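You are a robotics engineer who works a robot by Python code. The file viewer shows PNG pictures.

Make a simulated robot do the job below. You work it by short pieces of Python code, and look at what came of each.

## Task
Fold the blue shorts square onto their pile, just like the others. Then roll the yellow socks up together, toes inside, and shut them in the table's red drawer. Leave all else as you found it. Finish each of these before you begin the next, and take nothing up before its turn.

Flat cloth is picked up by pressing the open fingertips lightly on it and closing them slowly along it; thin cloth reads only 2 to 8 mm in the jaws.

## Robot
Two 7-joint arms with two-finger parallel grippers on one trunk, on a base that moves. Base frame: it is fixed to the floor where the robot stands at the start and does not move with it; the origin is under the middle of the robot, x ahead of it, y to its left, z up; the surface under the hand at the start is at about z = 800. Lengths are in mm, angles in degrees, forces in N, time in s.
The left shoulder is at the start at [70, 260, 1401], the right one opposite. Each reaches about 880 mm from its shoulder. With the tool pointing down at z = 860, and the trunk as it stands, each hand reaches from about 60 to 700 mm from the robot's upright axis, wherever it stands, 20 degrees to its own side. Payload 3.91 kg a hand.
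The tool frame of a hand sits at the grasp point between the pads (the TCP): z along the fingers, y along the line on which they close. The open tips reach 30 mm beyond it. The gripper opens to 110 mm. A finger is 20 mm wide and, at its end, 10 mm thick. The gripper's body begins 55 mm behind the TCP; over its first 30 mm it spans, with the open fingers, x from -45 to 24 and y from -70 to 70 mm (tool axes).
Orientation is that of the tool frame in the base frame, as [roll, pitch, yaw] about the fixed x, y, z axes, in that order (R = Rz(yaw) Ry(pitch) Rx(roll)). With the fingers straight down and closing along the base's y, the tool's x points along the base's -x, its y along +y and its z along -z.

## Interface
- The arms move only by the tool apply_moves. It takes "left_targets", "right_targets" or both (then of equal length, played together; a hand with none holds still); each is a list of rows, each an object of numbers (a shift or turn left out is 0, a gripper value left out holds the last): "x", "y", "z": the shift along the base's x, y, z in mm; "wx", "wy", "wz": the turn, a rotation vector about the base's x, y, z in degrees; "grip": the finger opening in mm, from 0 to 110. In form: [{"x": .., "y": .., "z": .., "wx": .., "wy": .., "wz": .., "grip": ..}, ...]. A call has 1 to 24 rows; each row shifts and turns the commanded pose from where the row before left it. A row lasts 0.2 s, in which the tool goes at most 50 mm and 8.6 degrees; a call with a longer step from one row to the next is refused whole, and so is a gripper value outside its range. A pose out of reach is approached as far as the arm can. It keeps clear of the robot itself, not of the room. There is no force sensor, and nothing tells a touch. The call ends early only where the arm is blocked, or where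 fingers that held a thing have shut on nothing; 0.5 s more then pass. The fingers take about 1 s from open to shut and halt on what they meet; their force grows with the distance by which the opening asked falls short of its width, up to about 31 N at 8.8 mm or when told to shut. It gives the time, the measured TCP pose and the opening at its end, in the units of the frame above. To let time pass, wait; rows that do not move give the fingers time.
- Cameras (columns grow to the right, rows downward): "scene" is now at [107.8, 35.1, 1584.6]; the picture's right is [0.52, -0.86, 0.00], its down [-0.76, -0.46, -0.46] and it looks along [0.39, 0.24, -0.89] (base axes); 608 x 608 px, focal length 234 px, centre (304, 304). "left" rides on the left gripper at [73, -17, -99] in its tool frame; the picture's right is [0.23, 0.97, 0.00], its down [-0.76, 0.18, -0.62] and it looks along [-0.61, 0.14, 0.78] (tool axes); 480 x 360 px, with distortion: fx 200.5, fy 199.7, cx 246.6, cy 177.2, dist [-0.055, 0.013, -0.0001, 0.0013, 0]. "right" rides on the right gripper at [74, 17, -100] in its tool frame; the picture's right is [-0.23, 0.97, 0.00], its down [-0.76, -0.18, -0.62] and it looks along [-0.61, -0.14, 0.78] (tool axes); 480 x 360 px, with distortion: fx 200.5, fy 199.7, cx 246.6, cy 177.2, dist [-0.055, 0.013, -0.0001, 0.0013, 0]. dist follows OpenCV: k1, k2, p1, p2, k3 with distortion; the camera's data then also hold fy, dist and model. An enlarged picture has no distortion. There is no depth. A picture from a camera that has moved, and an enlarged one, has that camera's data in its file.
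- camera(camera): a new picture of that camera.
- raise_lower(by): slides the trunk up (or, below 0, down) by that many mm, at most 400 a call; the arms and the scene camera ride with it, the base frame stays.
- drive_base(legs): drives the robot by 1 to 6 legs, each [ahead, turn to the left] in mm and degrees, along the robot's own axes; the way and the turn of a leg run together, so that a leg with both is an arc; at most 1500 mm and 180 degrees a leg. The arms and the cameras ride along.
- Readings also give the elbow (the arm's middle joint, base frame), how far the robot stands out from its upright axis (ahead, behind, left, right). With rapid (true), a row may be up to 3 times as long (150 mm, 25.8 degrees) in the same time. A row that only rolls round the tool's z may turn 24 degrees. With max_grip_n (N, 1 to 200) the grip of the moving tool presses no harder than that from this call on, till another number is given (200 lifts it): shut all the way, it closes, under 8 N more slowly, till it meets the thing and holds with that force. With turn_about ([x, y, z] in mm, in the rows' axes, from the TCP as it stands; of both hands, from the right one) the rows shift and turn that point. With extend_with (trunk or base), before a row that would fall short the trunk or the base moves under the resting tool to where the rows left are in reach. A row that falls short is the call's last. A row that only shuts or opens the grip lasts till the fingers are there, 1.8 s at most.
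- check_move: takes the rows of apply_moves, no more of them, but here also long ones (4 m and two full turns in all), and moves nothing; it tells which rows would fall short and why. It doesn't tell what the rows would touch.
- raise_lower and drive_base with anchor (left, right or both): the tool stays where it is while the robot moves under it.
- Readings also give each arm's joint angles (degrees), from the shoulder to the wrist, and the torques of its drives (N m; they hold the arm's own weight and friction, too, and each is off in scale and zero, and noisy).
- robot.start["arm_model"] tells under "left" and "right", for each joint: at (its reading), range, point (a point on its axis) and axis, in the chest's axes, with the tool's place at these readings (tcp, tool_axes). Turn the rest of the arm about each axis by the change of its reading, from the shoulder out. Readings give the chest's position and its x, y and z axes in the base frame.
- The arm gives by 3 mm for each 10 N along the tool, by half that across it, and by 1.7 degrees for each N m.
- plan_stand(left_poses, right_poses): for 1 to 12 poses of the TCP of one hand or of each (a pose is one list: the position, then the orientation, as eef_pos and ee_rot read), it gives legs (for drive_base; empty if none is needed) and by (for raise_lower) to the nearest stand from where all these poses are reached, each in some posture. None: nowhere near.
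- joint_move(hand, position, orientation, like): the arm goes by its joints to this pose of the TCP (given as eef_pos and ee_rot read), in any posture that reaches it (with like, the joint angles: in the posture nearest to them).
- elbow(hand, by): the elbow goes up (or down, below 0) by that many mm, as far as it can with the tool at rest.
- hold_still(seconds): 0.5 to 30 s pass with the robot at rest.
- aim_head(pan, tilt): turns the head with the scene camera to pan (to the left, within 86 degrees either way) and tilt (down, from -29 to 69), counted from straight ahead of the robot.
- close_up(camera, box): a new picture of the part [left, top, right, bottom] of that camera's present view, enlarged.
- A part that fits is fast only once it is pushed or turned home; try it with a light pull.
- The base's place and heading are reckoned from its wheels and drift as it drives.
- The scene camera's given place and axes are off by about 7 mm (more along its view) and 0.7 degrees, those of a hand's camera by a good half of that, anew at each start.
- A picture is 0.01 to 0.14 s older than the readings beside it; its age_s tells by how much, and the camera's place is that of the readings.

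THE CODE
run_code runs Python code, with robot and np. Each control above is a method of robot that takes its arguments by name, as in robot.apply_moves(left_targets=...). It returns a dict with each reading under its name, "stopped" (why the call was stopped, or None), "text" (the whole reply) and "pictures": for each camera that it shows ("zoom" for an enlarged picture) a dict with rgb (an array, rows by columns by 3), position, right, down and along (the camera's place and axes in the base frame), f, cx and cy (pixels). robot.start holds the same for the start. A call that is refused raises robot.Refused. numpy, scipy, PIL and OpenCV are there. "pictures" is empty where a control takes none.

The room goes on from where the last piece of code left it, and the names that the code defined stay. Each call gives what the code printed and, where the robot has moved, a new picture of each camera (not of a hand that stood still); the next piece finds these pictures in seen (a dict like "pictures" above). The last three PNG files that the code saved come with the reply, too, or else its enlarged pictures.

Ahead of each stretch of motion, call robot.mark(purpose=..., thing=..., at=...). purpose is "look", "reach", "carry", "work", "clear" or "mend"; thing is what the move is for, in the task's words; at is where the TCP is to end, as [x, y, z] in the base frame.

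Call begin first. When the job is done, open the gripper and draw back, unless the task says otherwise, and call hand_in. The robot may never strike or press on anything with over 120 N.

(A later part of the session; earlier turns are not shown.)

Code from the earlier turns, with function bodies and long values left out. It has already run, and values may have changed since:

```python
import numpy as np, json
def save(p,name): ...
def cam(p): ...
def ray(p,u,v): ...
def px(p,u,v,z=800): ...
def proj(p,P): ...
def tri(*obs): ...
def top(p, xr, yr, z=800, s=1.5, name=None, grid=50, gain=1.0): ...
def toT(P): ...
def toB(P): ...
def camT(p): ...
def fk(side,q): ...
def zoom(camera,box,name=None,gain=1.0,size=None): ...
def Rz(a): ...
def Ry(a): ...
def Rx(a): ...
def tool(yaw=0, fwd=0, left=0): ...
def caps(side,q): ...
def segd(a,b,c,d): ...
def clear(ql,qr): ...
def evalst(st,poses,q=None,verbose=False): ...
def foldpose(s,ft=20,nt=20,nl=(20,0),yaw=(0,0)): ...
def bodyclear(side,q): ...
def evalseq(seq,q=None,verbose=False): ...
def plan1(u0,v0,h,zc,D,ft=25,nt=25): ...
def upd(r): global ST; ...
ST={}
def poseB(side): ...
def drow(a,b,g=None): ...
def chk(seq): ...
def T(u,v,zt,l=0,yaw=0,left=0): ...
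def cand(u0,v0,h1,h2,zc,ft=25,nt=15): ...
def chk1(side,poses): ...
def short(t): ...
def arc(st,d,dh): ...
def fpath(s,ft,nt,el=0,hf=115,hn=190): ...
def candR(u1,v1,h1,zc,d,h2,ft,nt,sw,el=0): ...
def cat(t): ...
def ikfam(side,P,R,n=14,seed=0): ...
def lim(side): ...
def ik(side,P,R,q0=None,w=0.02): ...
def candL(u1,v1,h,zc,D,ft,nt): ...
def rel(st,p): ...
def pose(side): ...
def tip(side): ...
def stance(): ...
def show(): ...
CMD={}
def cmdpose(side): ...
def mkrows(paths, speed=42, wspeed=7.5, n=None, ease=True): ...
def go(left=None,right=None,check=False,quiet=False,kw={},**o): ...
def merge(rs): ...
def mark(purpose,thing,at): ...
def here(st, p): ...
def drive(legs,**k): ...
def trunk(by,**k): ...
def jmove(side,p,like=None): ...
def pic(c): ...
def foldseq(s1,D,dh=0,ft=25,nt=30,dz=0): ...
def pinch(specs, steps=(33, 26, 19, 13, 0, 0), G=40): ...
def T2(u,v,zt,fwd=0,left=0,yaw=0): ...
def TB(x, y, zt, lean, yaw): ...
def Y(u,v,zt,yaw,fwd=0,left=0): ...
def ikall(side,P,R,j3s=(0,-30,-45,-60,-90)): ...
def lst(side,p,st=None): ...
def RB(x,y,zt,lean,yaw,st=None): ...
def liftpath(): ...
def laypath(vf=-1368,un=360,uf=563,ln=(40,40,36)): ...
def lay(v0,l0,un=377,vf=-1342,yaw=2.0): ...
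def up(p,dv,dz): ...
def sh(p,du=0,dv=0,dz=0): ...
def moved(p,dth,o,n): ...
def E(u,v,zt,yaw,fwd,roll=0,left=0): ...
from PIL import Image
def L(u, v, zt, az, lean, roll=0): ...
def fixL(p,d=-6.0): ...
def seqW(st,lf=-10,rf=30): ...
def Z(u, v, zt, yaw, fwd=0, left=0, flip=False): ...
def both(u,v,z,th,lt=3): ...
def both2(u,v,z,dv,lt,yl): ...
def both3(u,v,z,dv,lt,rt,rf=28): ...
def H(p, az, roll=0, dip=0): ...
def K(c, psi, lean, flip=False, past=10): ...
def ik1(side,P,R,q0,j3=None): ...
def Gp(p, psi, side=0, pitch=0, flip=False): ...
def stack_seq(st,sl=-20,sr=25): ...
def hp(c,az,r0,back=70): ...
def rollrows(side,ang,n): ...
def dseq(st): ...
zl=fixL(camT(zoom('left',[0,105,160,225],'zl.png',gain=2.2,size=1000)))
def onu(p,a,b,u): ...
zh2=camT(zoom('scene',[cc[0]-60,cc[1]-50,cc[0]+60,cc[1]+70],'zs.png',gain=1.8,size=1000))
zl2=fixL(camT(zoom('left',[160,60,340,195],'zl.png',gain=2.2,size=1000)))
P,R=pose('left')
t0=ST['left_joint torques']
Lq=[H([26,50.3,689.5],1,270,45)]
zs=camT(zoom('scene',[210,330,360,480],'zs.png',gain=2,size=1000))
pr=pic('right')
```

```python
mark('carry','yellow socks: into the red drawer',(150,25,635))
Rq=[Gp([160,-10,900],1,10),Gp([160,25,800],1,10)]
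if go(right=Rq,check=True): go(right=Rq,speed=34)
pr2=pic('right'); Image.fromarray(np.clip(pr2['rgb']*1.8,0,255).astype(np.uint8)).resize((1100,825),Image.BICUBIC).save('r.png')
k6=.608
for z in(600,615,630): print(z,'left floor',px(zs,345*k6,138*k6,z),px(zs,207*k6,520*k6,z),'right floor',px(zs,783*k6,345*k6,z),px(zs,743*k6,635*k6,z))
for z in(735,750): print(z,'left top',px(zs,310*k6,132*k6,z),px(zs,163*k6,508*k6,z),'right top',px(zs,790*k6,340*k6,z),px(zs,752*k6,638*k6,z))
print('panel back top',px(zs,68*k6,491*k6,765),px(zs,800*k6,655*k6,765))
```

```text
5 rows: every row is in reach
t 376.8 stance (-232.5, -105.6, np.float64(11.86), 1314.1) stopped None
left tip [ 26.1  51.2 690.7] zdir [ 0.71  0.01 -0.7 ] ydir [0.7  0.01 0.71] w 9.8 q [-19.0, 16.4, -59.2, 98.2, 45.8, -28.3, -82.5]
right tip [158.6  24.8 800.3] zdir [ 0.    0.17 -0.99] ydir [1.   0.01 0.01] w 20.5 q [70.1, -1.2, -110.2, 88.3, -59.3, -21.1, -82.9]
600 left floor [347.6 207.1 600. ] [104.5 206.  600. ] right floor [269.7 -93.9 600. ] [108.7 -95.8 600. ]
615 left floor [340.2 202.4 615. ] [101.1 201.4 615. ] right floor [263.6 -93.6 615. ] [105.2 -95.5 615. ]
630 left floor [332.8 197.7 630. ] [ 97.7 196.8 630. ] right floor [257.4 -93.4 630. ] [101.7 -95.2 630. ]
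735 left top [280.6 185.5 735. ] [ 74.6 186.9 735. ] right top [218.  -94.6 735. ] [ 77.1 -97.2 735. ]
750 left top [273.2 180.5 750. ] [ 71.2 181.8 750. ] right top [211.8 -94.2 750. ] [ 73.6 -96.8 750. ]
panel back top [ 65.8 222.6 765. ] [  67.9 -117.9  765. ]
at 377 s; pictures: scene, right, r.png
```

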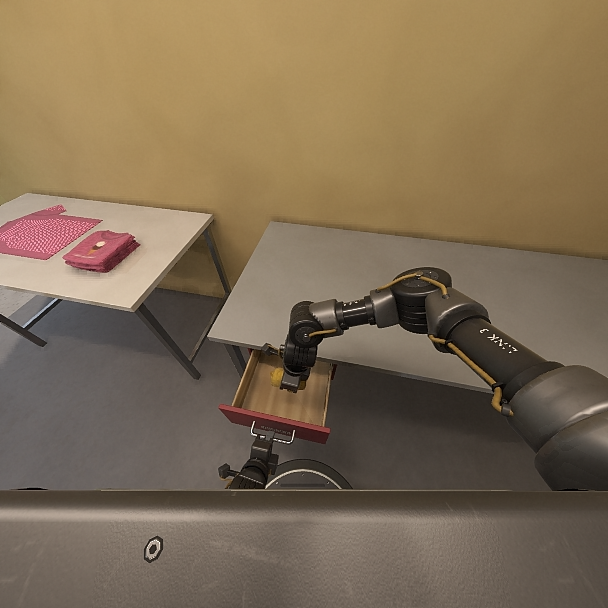

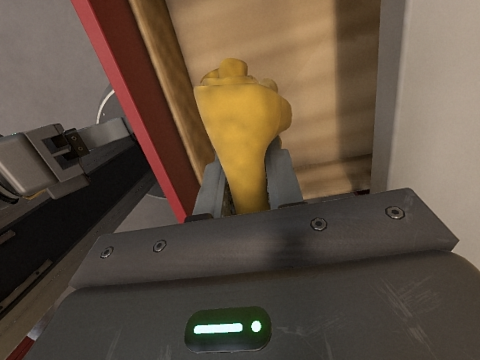

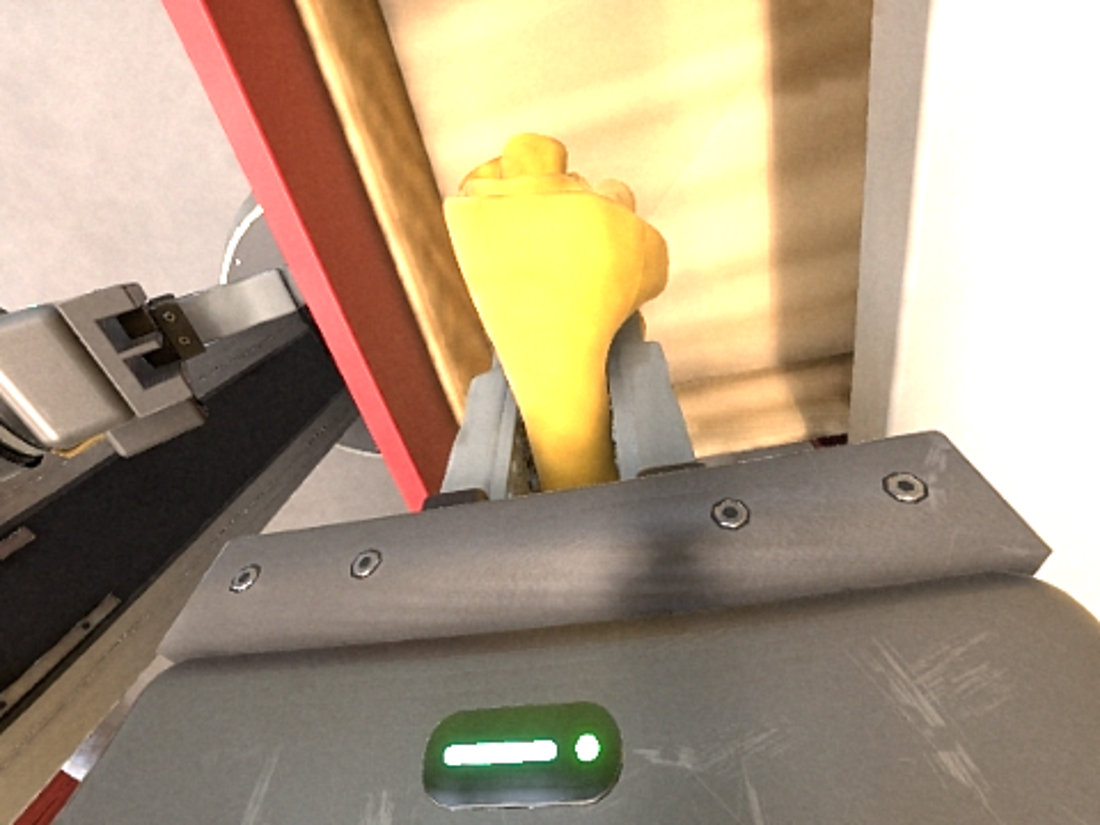

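```python
kk=480/1100
for z in(600,610,620,630,640):
    print(z,'side floor',px(pr2,700*kk,381*kk,z),px(pr2,840*kk,355*kk,z),'| earlier',px(pr,660*kk,222*kk,z),'front floor',px(pr2,385*kk,20*kk,z),px(pr2,440*kk,185*kk,z),'| earlier',px(pr,435*kk,20*kk,z))
for z in(690,700,710): print(z,'front wall top',px(pr2,318*kk,20*kk,z),px(pr,408*kk,20*kk,z))
print('panel',px(pr2,213*kk,10*kk,765),px(pr2,425*kk,480*kk,765),'table edge',px(pr2,925*kk,20*kk,800),px(pr2,890*kk,420*kk,800))
```

```text
600 side floor [ 237.1 -105.4  600. ] [ 348.5 -103.5  600. ] | earlier [237.9 -97.4 600. ] front floor [ 72.1 175.1 600. ] [ 75.3  79.4 600. ] | earlier [ 74.9 107.6 600. ]
610 side floor [ 235.3 -100.1  610. ] [343.5 -98.3 610. ] | earlier [236.7 -95.9 610. ] front floor [ 75.1 172.2 610. ] [ 78.2  79.3 610. ] | earlier [ 77.  104.9 610. ]
620 side floor [233.5 -94.9 620. ] [338.4 -93.  620. ] | earlier [235.4 -94.4 620. ] front floor [ 78.  169.3 620. ] [ 81.1  79.2 620. ] | earlier [ 79.  102.1 620. ]
630 side floor [231.7 -89.6 630. ] [333.3 -87.8 630. ] | earlier [234.1 -93.  630. ] front floor [ 81.  166.4 630. ] [ 84.  79. 630.] | earlier [ 81.1  99.4 630. ]
640 side floor [229.8 -84.3 640. ] [328.2 -82.6 640. ] | earlier [232.8 -91.5 640. ] front floor [ 84.  163.4 640. ] [ 86.8  78.9 640. ] | earlier [ 83.2  96.6 640. ]
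690 front wall top [ 69.1 156.1 690. ] [ 75.2  87.4 690. ]
700 front wall top [ 73.3 152.9 700. ] [ 77.7  84.5 700. ]
710 front wall top [ 77.4 149.7 710. ] [ 80.3  81.6 710. ]
panel [ 68.1 142.5 765. ] [ 71.1 -47.4 765. ] table edge [262.4  88.4 800. ] [266.5 -28.8 800. ]
at 377 s; pictures: none, as the robot has not moved
```

```python
for v,sd in((25,10),(10,12),(0,14)):
    Rq=[Gp([160,v,715],1,sd,2),Gp([152,v,670],1,sd,7),Gp([143,v,636],1,sd,12)]
    print(v,sd,end=' '); go(right=Rq,check=True)
    q,e=ik1('right',*rel(stance(),Rq[-1]),np.array(ST['right_joint angles'])); s=stance()
    pts=fk('right',q)[2]; print(np.round(q),round(e,1)); print(np.round(np.array([Rz(s[2])@np.array(p_)+[s[0],s[1],s[3]] for p_ in pts]))[3:] if np.ndim(pts)==2 else pts)
```

```text
25 10 5 rows: every row is in reach
[  48.  -10. -106.   39.  -50.   -4. -120.] 0.1
[[ 133. -198. 1064.]
 [ 210.  -29.  921.]
 [ 189.  -13.  848.]
 [ 177.   -3.  795.]]
10 12 5 rows: every row is in reach
[  53.   -7. -120.   50.  -41.    1. -108.] 0.1
[[ 158. -218. 1078.]
 [ 203.  -50.  921.]
 [ 189.  -35.  846.]
 [ 177.  -24.  794.]]
0 14 5 rows: every row is in reach
[  53.   -3. -118.   54.  -39.   -0. -109.] 0.0
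[[ 165. -240. 1075.]
 [ 205.  -71.  918.]
 [ 188.  -53.  845.]
 [ 177.  -39.  793.]]
at 377 s; pictures: scene
```

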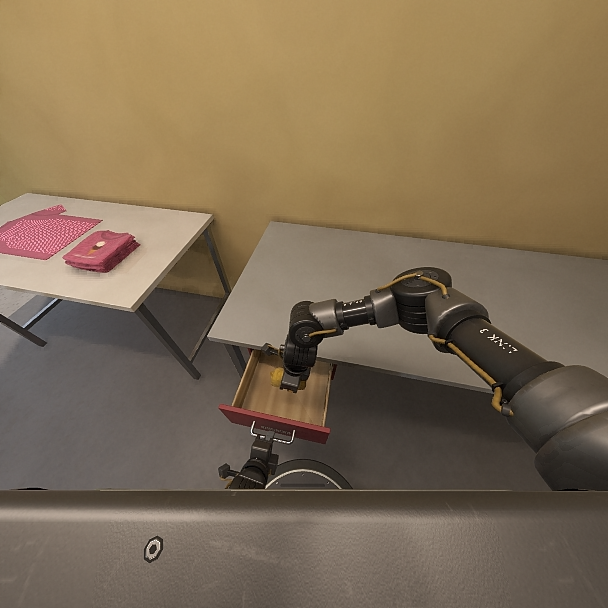

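```python
Rq=[Gp([161,18,715],1,11,2),Gp([152,16,670],1,12,7),Gp([144,15,637],1,13,12)]
if go(right=Rq,check=True): go(right=Rq,speed=26)
zr=camT(zoom('right',[90,0,410,240],'zr.png',gain=2,size=1000))
zs=camT(zoom('scene',[230,340,340,450],'zs.png',gain=2,size=900))
```

```text
5 rows: every row is in reach
t 379.2 stance (-232.5, -105.6, np.float64(11.86), 1314.1) stopped None
left tip [ 25.7  51.1 690.7] zdir [ 0.71  0.01 -0.7 ] ydir [0.7  0.01 0.71] w 9.8 q [-19.0, 16.4, -59.2, 98.2, 45.8, -28.3, -82.5]
right tip [142.7  14.6 637.8] zdir [-0.2   0.22 -0.95] ydir [ 0.98  0.02 -0.2 ] w 20.5 q [52.6, -5.6, -117.7, 50.9, -40.8, -0.4, -108.8]
at 380 s; pictures: scene, right, zr.png, zs.png
```

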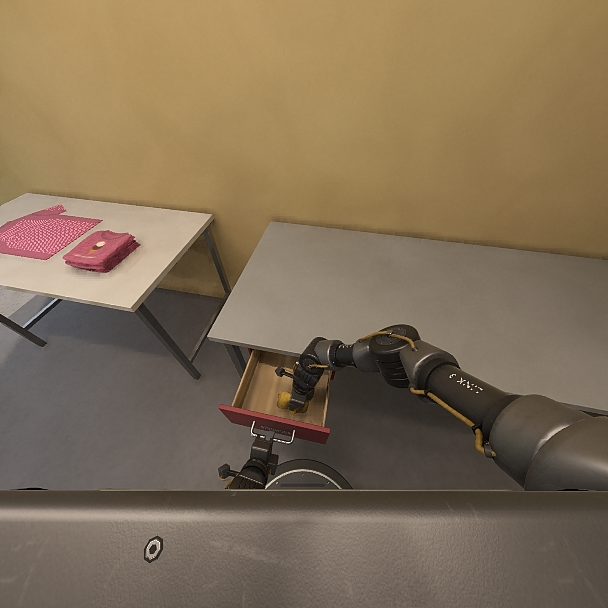

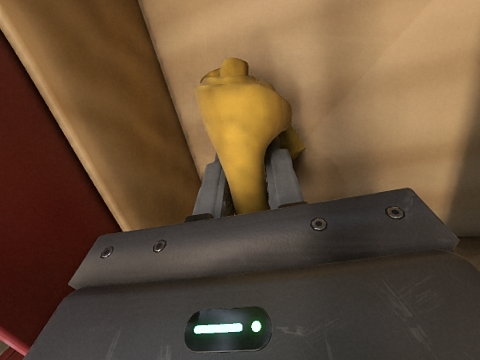

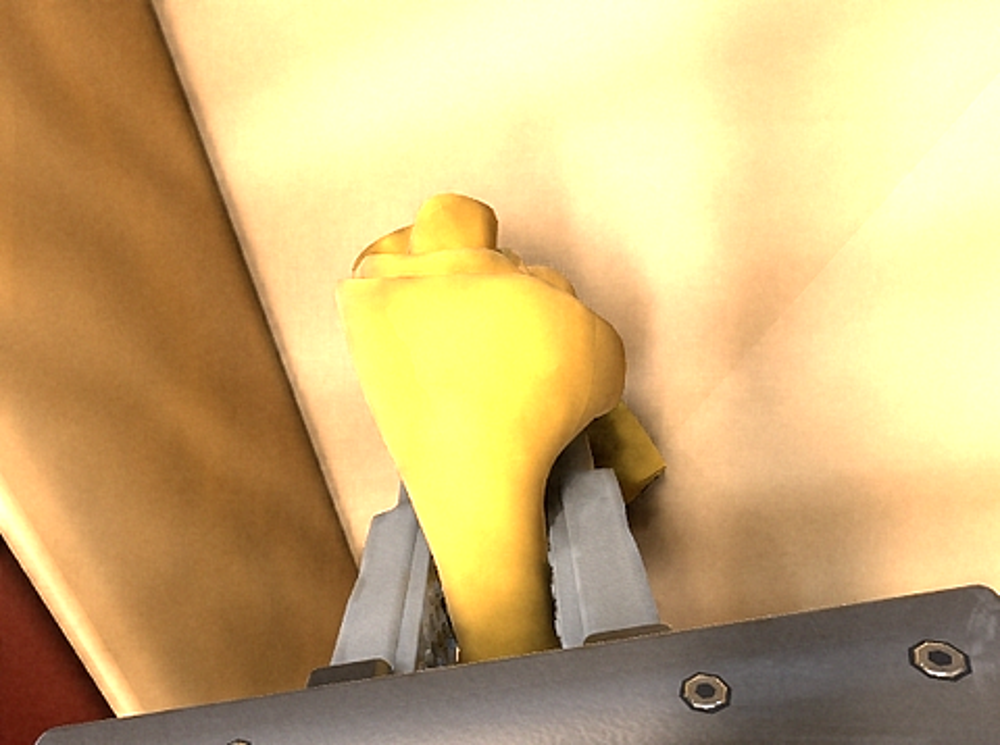

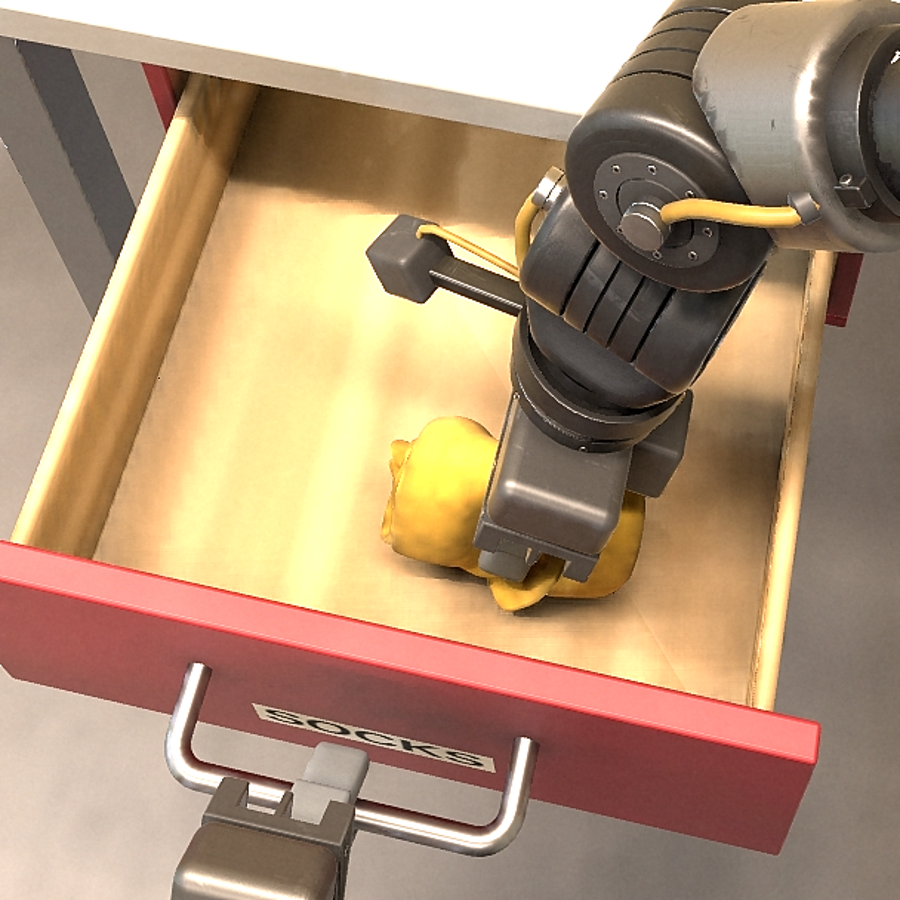

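```python
mark('carry','yellow socks: tuck the cuff under the roll',(158,15,639))
go(right=[Gp([136,15,652],1,13,14),Gp([148,15,644],1,13,11),Gp([158,15,639],1,13,8)],n=5)
zr=camT(zoom('right',[90,0,410,240],'zr0.png',gain=1.8,size=800))
mark('clear','yellow socks: let go in the drawer',(163,10,700))
upd(robot.apply_moves(right_targets=[dict(grip=g,z=0.5) for g in (28,38,48,58,68,78)])); CMD.pop('right',None); show()
zr=camT(zoom('right',[90,0,410,240],'zr.png',gain=1.8,size=1000))
zs=camT(zoom('scene',[230,340,340,450],'zs.png',gain=2,size=900))
```

```text
t 381.5 stance (-232.5, -105.6, np.float64(11.86), 1314.1) stopped None
left tip [ 25.7  51.1 690.7] zdir [ 0.71  0.01 -0.7 ] ydir [0.7  0.01 0.71] w 9.8 q [-19.0, 16.4, -59.2, 98.2, 45.8, -28.3, -82.5]
right tip [156.8  14.2 639.8] zdir [-0.14  0.22 -0.97] ydir [ 0.99  0.02 -0.14] w 20.5 q [53.4, -4.8, -118.2, 53.2, -39.5, -4.5, -108.6]
t 389.2 stance (-232.5, -105.6, np.float64(11.86), 1314.0) stopped None
left tip [ 25.5  51.2 690.7] zdir [ 0.71  0.01 -0.7 ] ydir [0.7  0.01 0.71] w 9.8 q [-19.1, 16.4, -59.2, 98.2, 45.8, -28.3, -82.5]
right tip [156.7  15.1 642.8] zdir [-0.14  0.22 -0.97] ydir [ 0.99  0.02 -0.14] w 78.0 q [53.8, -4.7, -117.9, 54.0, -39.9, -4.9, -108.1]
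at 390 s; pictures: scene, right, zr0.png, zr.png, zs.png
```

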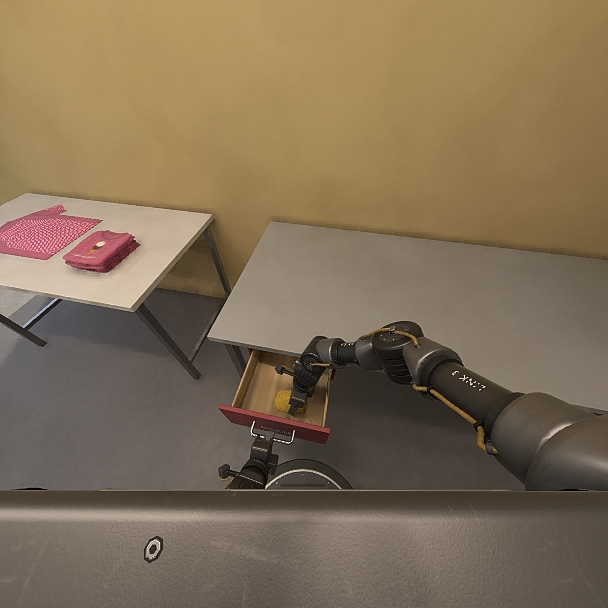

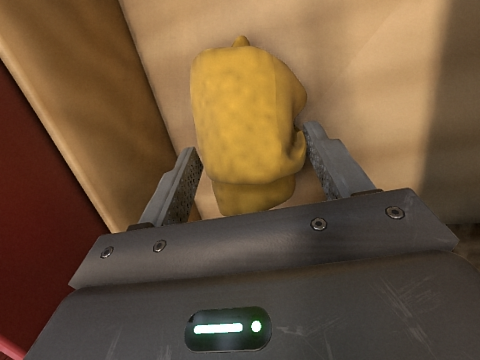

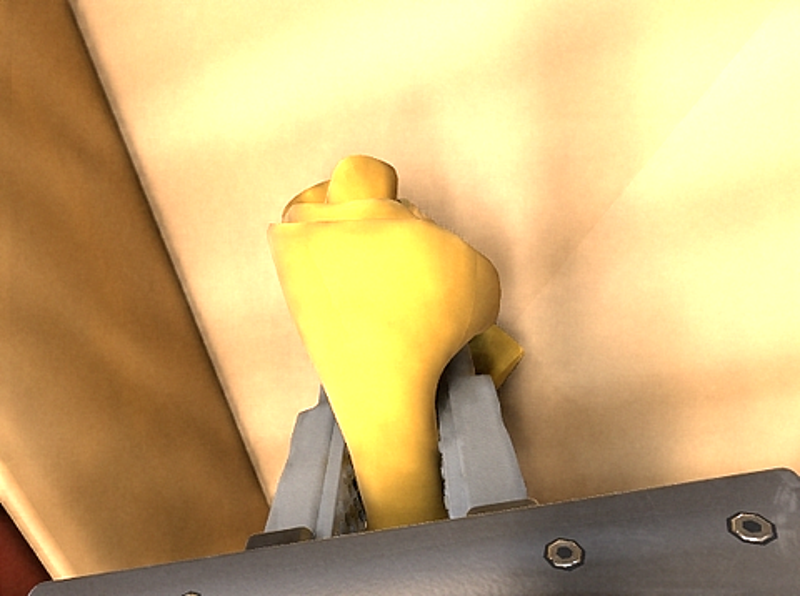

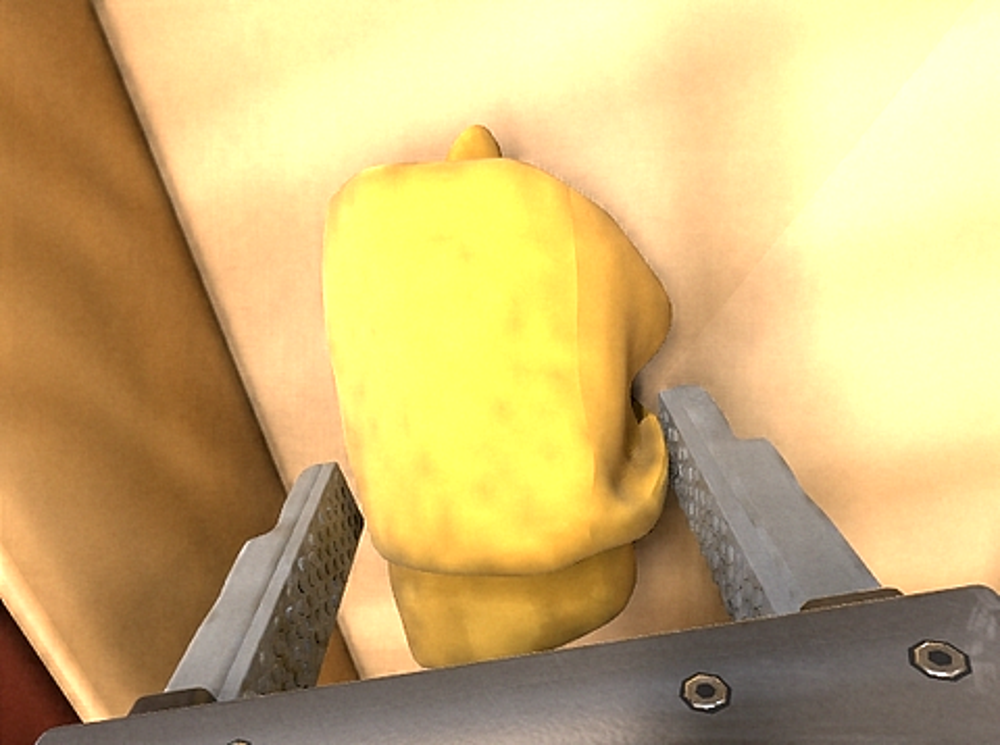

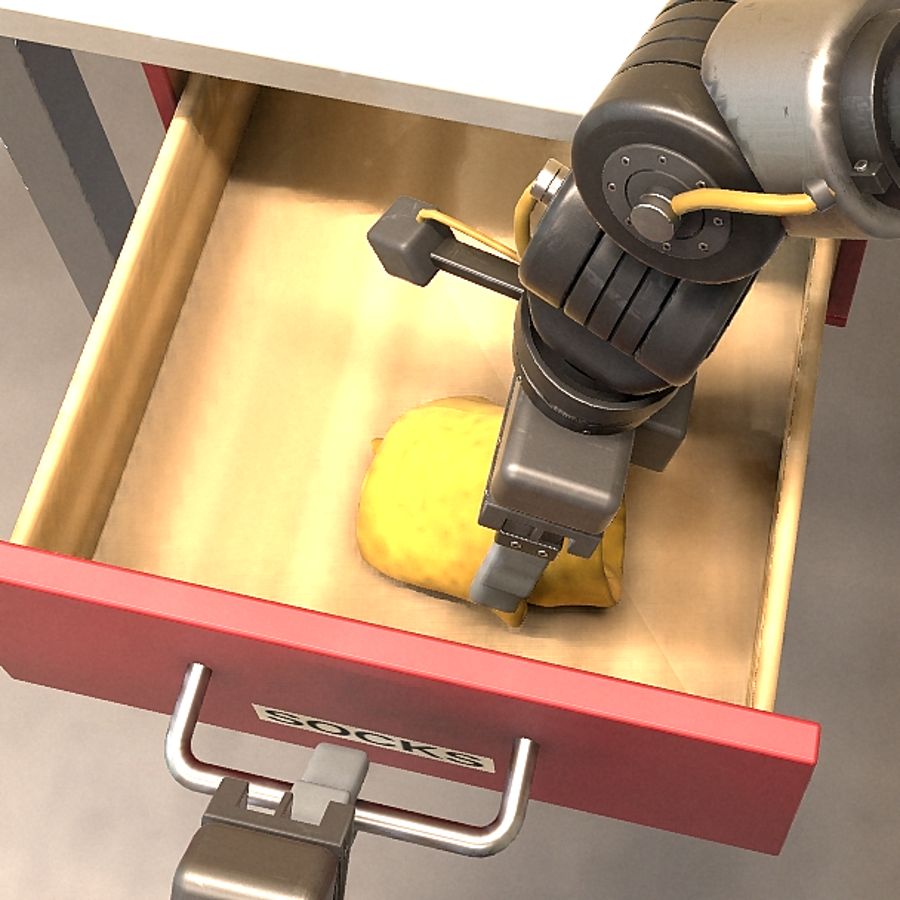

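```python
mark('clear','yellow socks: hand out of the drawer',(165,-30,860))
Rq=[(*Gp([161,8,690],1,13,5),90),(*Gp([165,-5,780],1,12,0),90),(*Gp([165,-30,860],1,10,0),90)]
if go(right=Rq,check=True): go(right=Rq,speed=30)
pr=pic('right'); cc=proj(pr,np.array([[155,15,645.]]))[0]; print(cc)
zr=camT(zoom('right',[cc[0]-60,cc[1]-45,cc[0]+60,cc[1]+45],'zr.png',gain=1.8,size=1000))
zs=camT(zoom('scene',[255,365,325,435],'zs.png',gain=1.8,size=900))
```

```text
6 rows: every row is in reach
t 391.8 stance (-232.5, -105.6, np.float64(11.86), 1314.6) stopped None
left tip [ 25.5  51.2 690.6] zdir [ 0.71  0.01 -0.7 ] ydir [0.7  0.01 0.71] w 9.8 q [-19.1, 16.4, -59.2, 98.1, 45.7, -28.2, -82.4]
right tip [164.6 -30.4 860.2] zdir [-0.    0.18 -0.98] ydir [1.   0.02 0.  ] w 90.0 q [77.3, 7.6, -108.6, 105.1, -63.3, -20.3, -75.4]
[240.17266701  76.07263385]
at 392 s; pictures: scene, right, zr.png, zs.png
```

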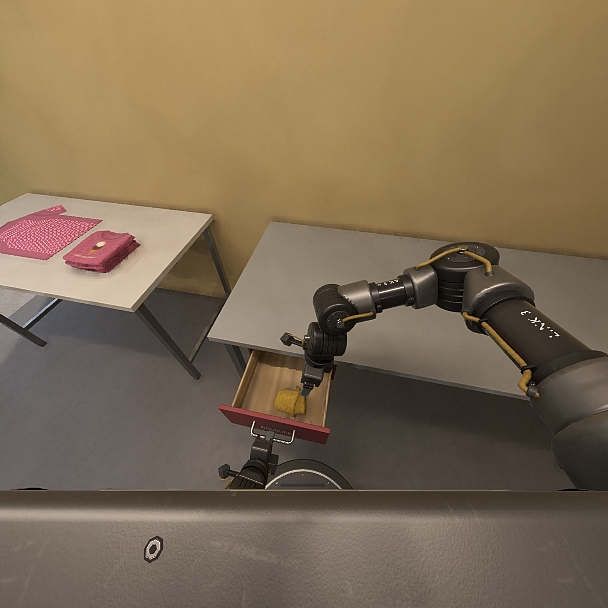

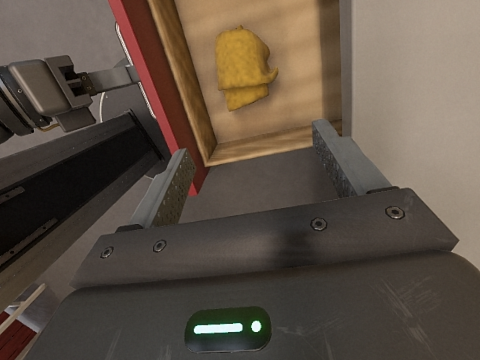

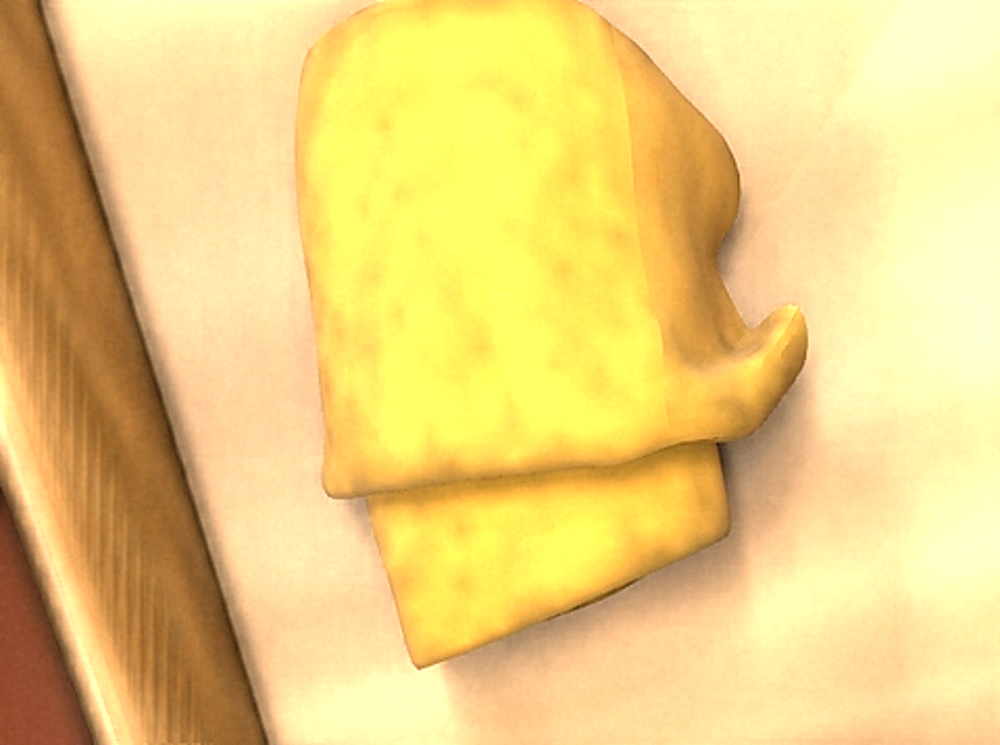

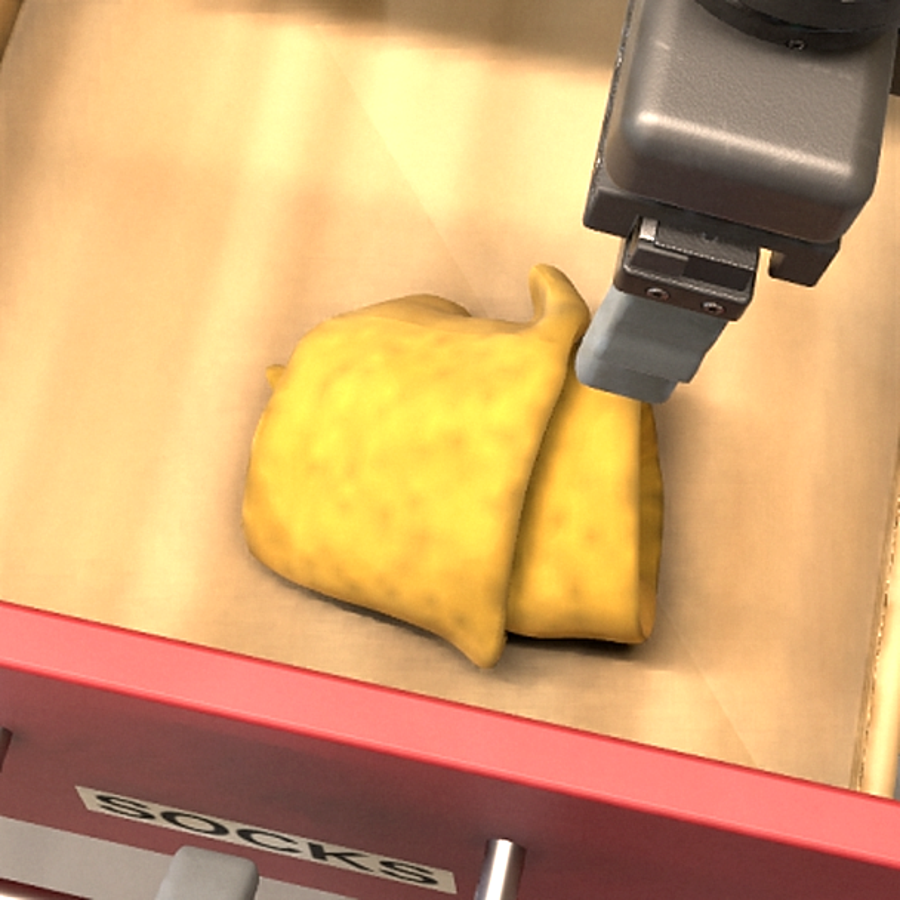

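```python
mark('work','red drawer: push shut',(243,54,690))
Lq=[H([100,51.6,689.5],1,270,45),H([225,53.8,689.5],1,270,45),H([242.5,54,689.5],1,270,45)]
Rq=[Gp([150,-90,900],1,8),Gp([115,-200,940],3,4),Gp([112,-208,942],3,4)]
if go(left=Lq,right=Rq,check=True): go(left=Lq,right=Rq,speed=18)
print(ST['left_joint torques'])
zl3=fixL(camT(zoom('left',[160,0,480,240],'zl.png',gain=2.2,size=1000)))
zs=camT(zoom('scene',[230,320,350,440],'zs.png',gain=1.8,size=900))
```

```text
6 rows: every row is in reach
t 395.2 stance (-232.5, -105.6, np.float64(11.86), 1314.6) stopped None
left tip [239.7  53.4 690.6] zdir [ 0.71  0.01 -0.71] ydir [0.71 0.01 0.71] w 9.8 q [4.8, 6.1, -50.0, 78.6, 25.7, -38.1, -71.8]
right tip [ 111.9 -208.7  942.4] zdir [-0.    0.07 -1.  ] ydir [1.   0.05 0.  ] w 90.0 q [91.1, 23.3, -115.6, 142.5, -69.8, -21.3, -56.2]
[8.13, -3.39, 1.2, 6.12, -0.16, 0.62, 0.07]
at 395 s; pictures: scene, right, left, zl.png, zs.png
```

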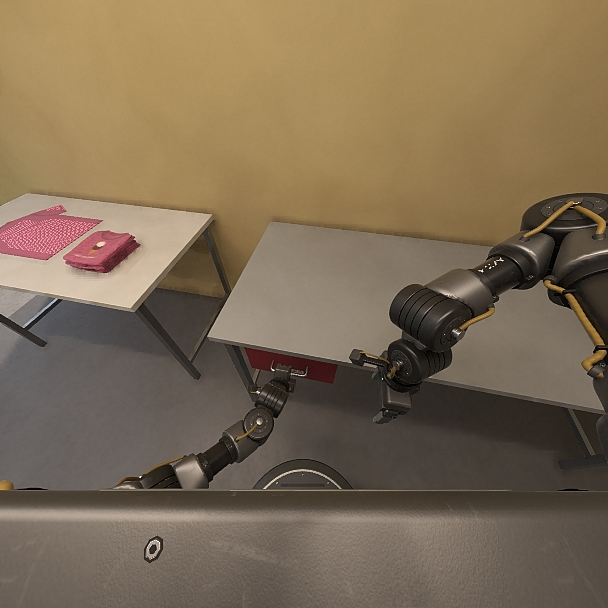

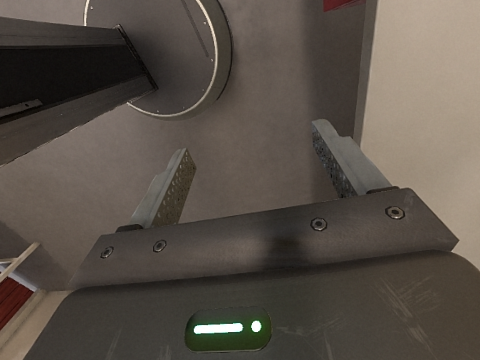

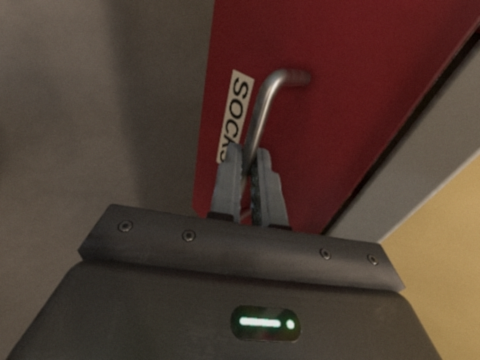

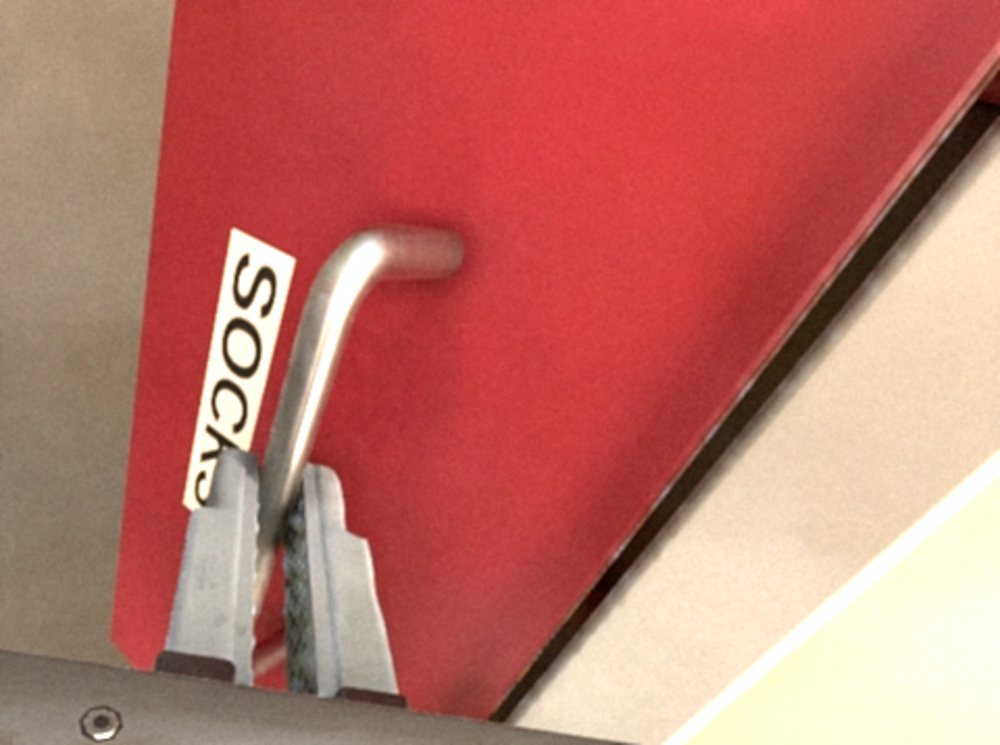

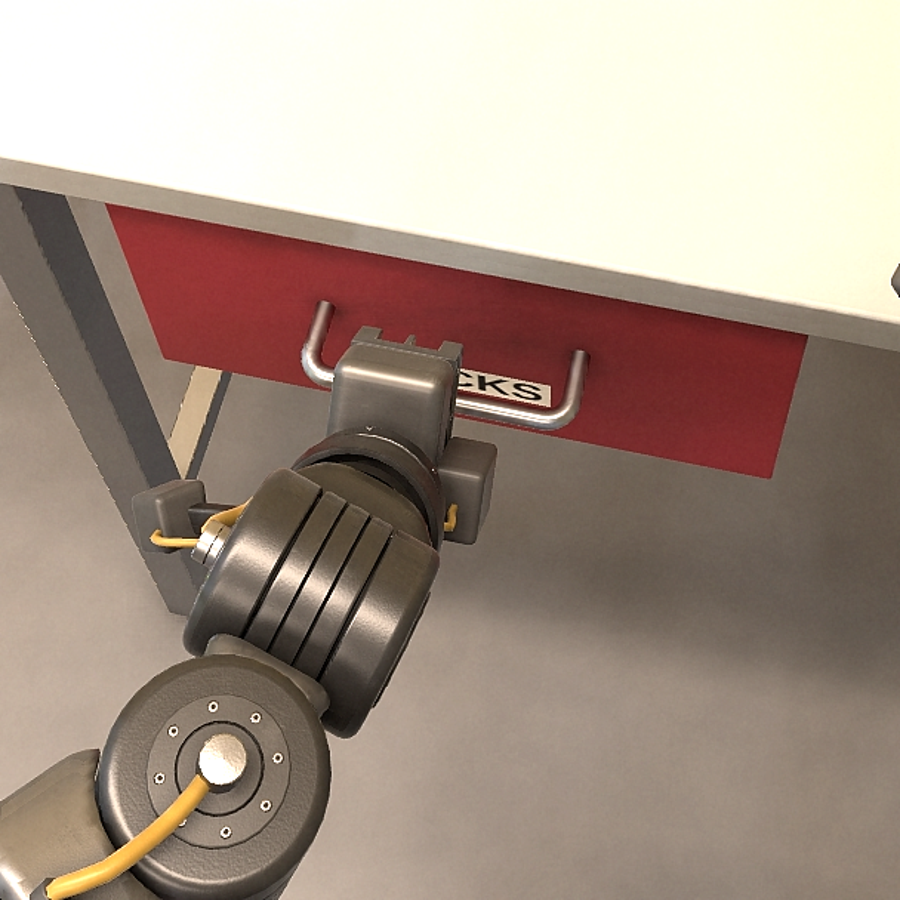

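```python
mark('clear','red drawer: let go of the handle',(110,150,850))
upd(robot.apply_moves(left_targets=[dict(grip=22)]))
Lq=[(*H([200,54,731],1,270,45),24),(*H([150,90,800],0,270,48),60),(*H([110,170,860],-3,270,52),80)]
if go(left=Lq,check=True): go(left=Lq,speed=32)
cc=np.array([288.72421977,367.38037819])
zh3=camT(zoom('scene',[cc[0]-60,cc[1]-50,cc[0]+60,cc[1]+70],'zs.png',gain=1.8,size=1000))
a=zh2['rgb'].astype(int); b=zh3['rgb'].astype(int)
for nm,p in(('before',zh2),('now',zh3)):
    im=p['rgb'].astype(int); red=(im[...,0]>im[...,1]*1.8)&(im[...,0]>50)
    out=[]
    for col in(125,140):
        rows=np.where(red[:,col])[0]; out.append(onu(p,col,rows.max(),268)[2])
    print(nm,out,p['position'])
```

```text
7 rows: every row is in reach
t 398.6 stance (-232.5, -105.6, np.float64(11.86), 1314.5) stopped None
left tip [107.6 169.6 861. ] zdir [ 0.61 -0.04 -0.79] ydir [ 0.79 -0.04  0.62] w 79.8 q [3.1, 43.6, -53.5, 132.6, 6.8, -71.4, -44.4]
right tip [ 111.7 -208.9  942.3] zdir [-0.    0.07 -1.  ] ydir [1.   0.05 0.  ] w 90.0 q [91.1, 23.3, -115.6, 142.5, -69.8, -21.2, -56.1]
before [np.float64(592.6), np.float64(592.7)] [-102.73856898  -77.10873131 1514.3       ]
now [np.float64(590.5), np.float64(590.7)] [-103.350192    -77.59444448 1514.8       ]
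at 399 s; pictures: scene, left, zs.png
```

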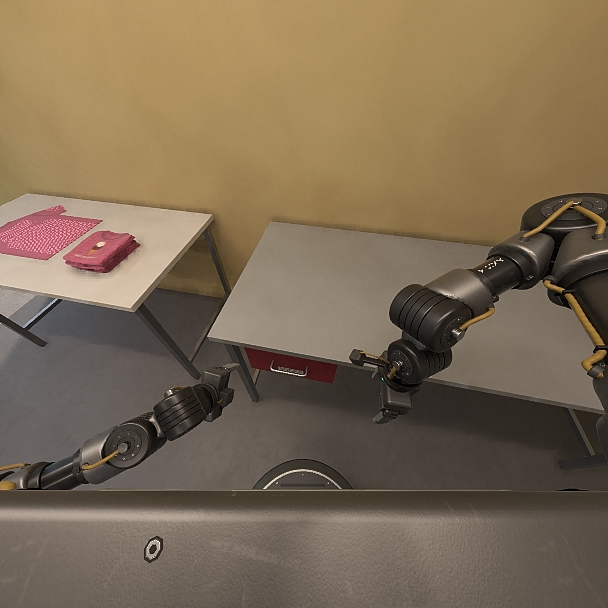

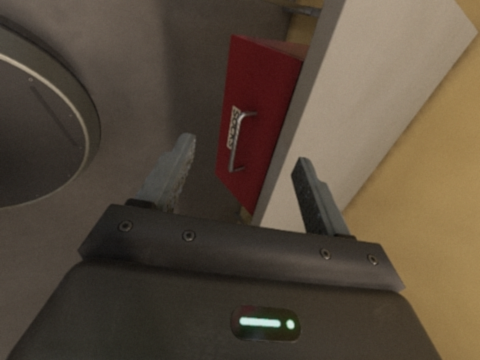

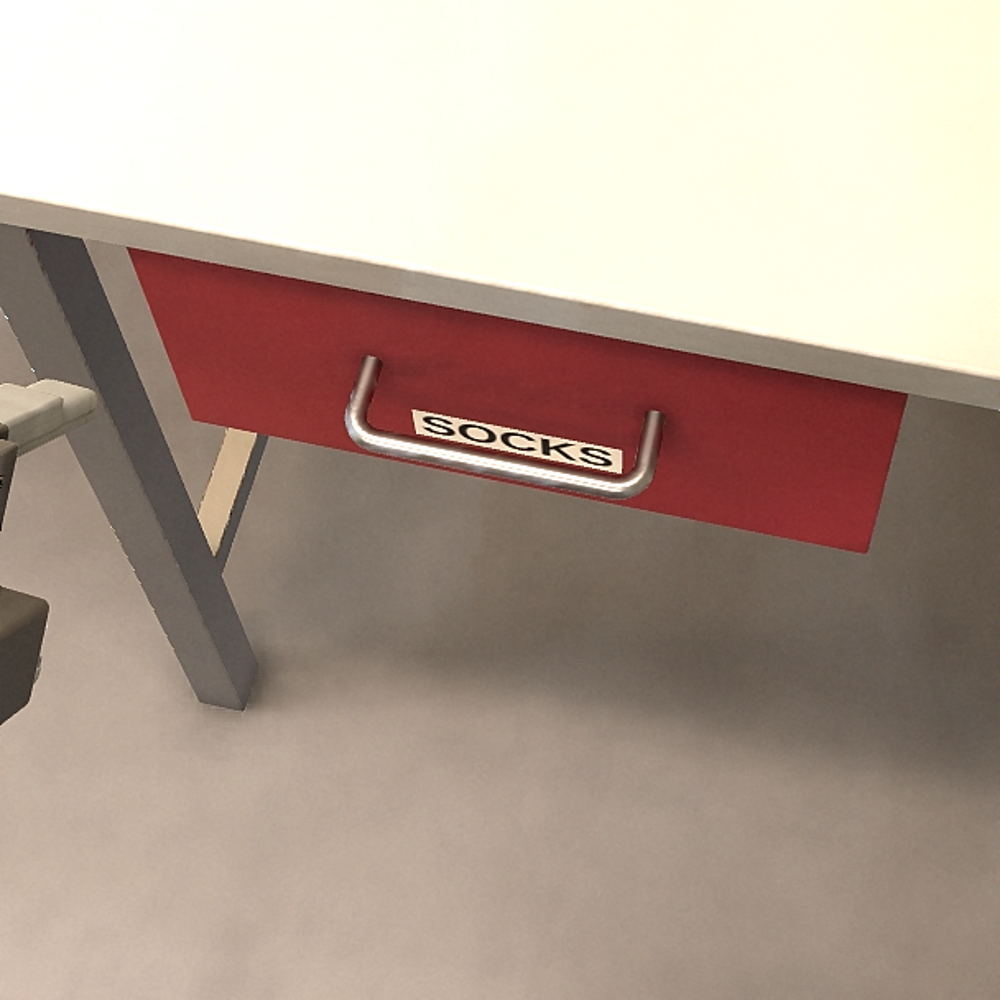

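```python
robot.mark(purpose='look',thing='blue shorts on their pile',at=[round(float(a)) for a in toB([450,-1270,850])])
upd(robot.aim_head(pan=-45,tilt=35))
ps=pic('scene'); cc=proj(ps,np.array([[450,-1270,840.]]))[0]; print(cc)
zf=camT(zoom('scene',[cc[0]-50,cc[1]-50,cc[0]+50,cc[1]+50],'zf.png',gain=2.0,size=900))
```

```text
[420.70085901 295.94624106]
at 400 s; pictures: scene, zf.png
```

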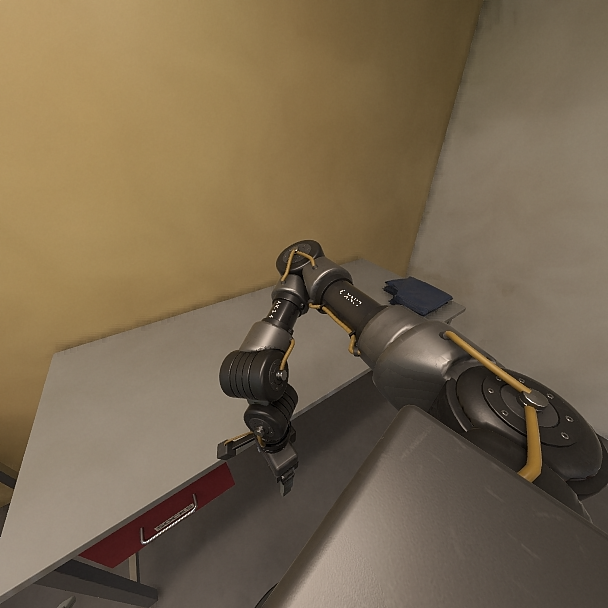

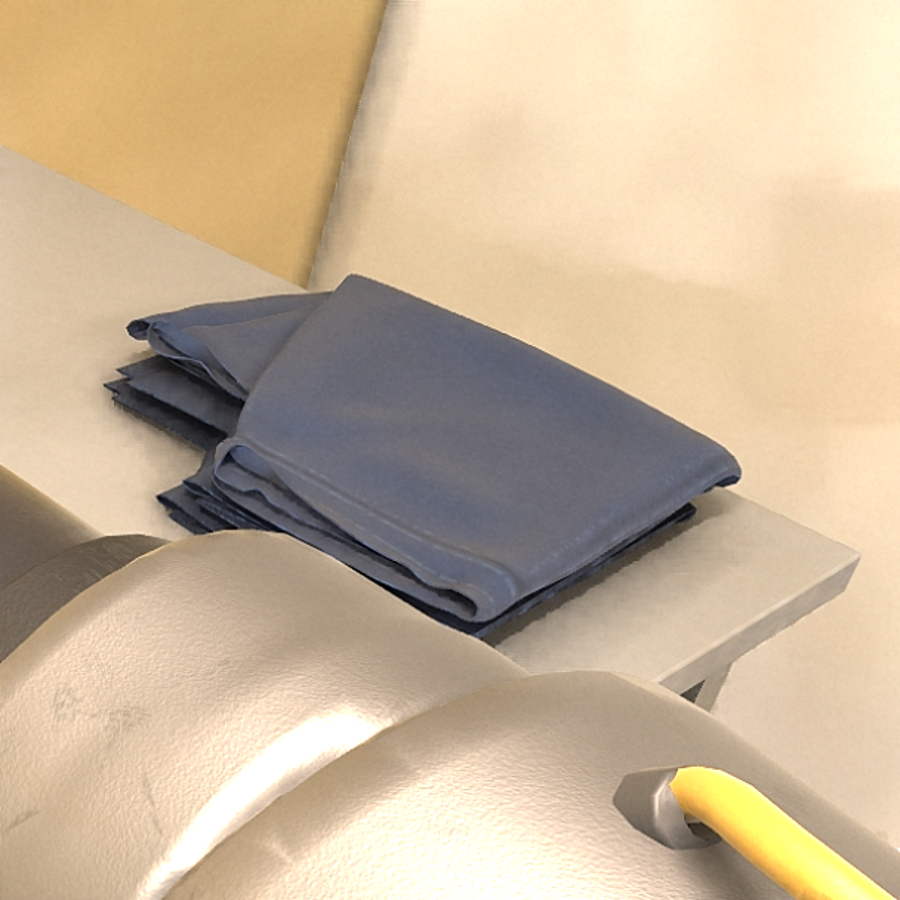

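Request:
hand_in()

```text
Handed in.
```

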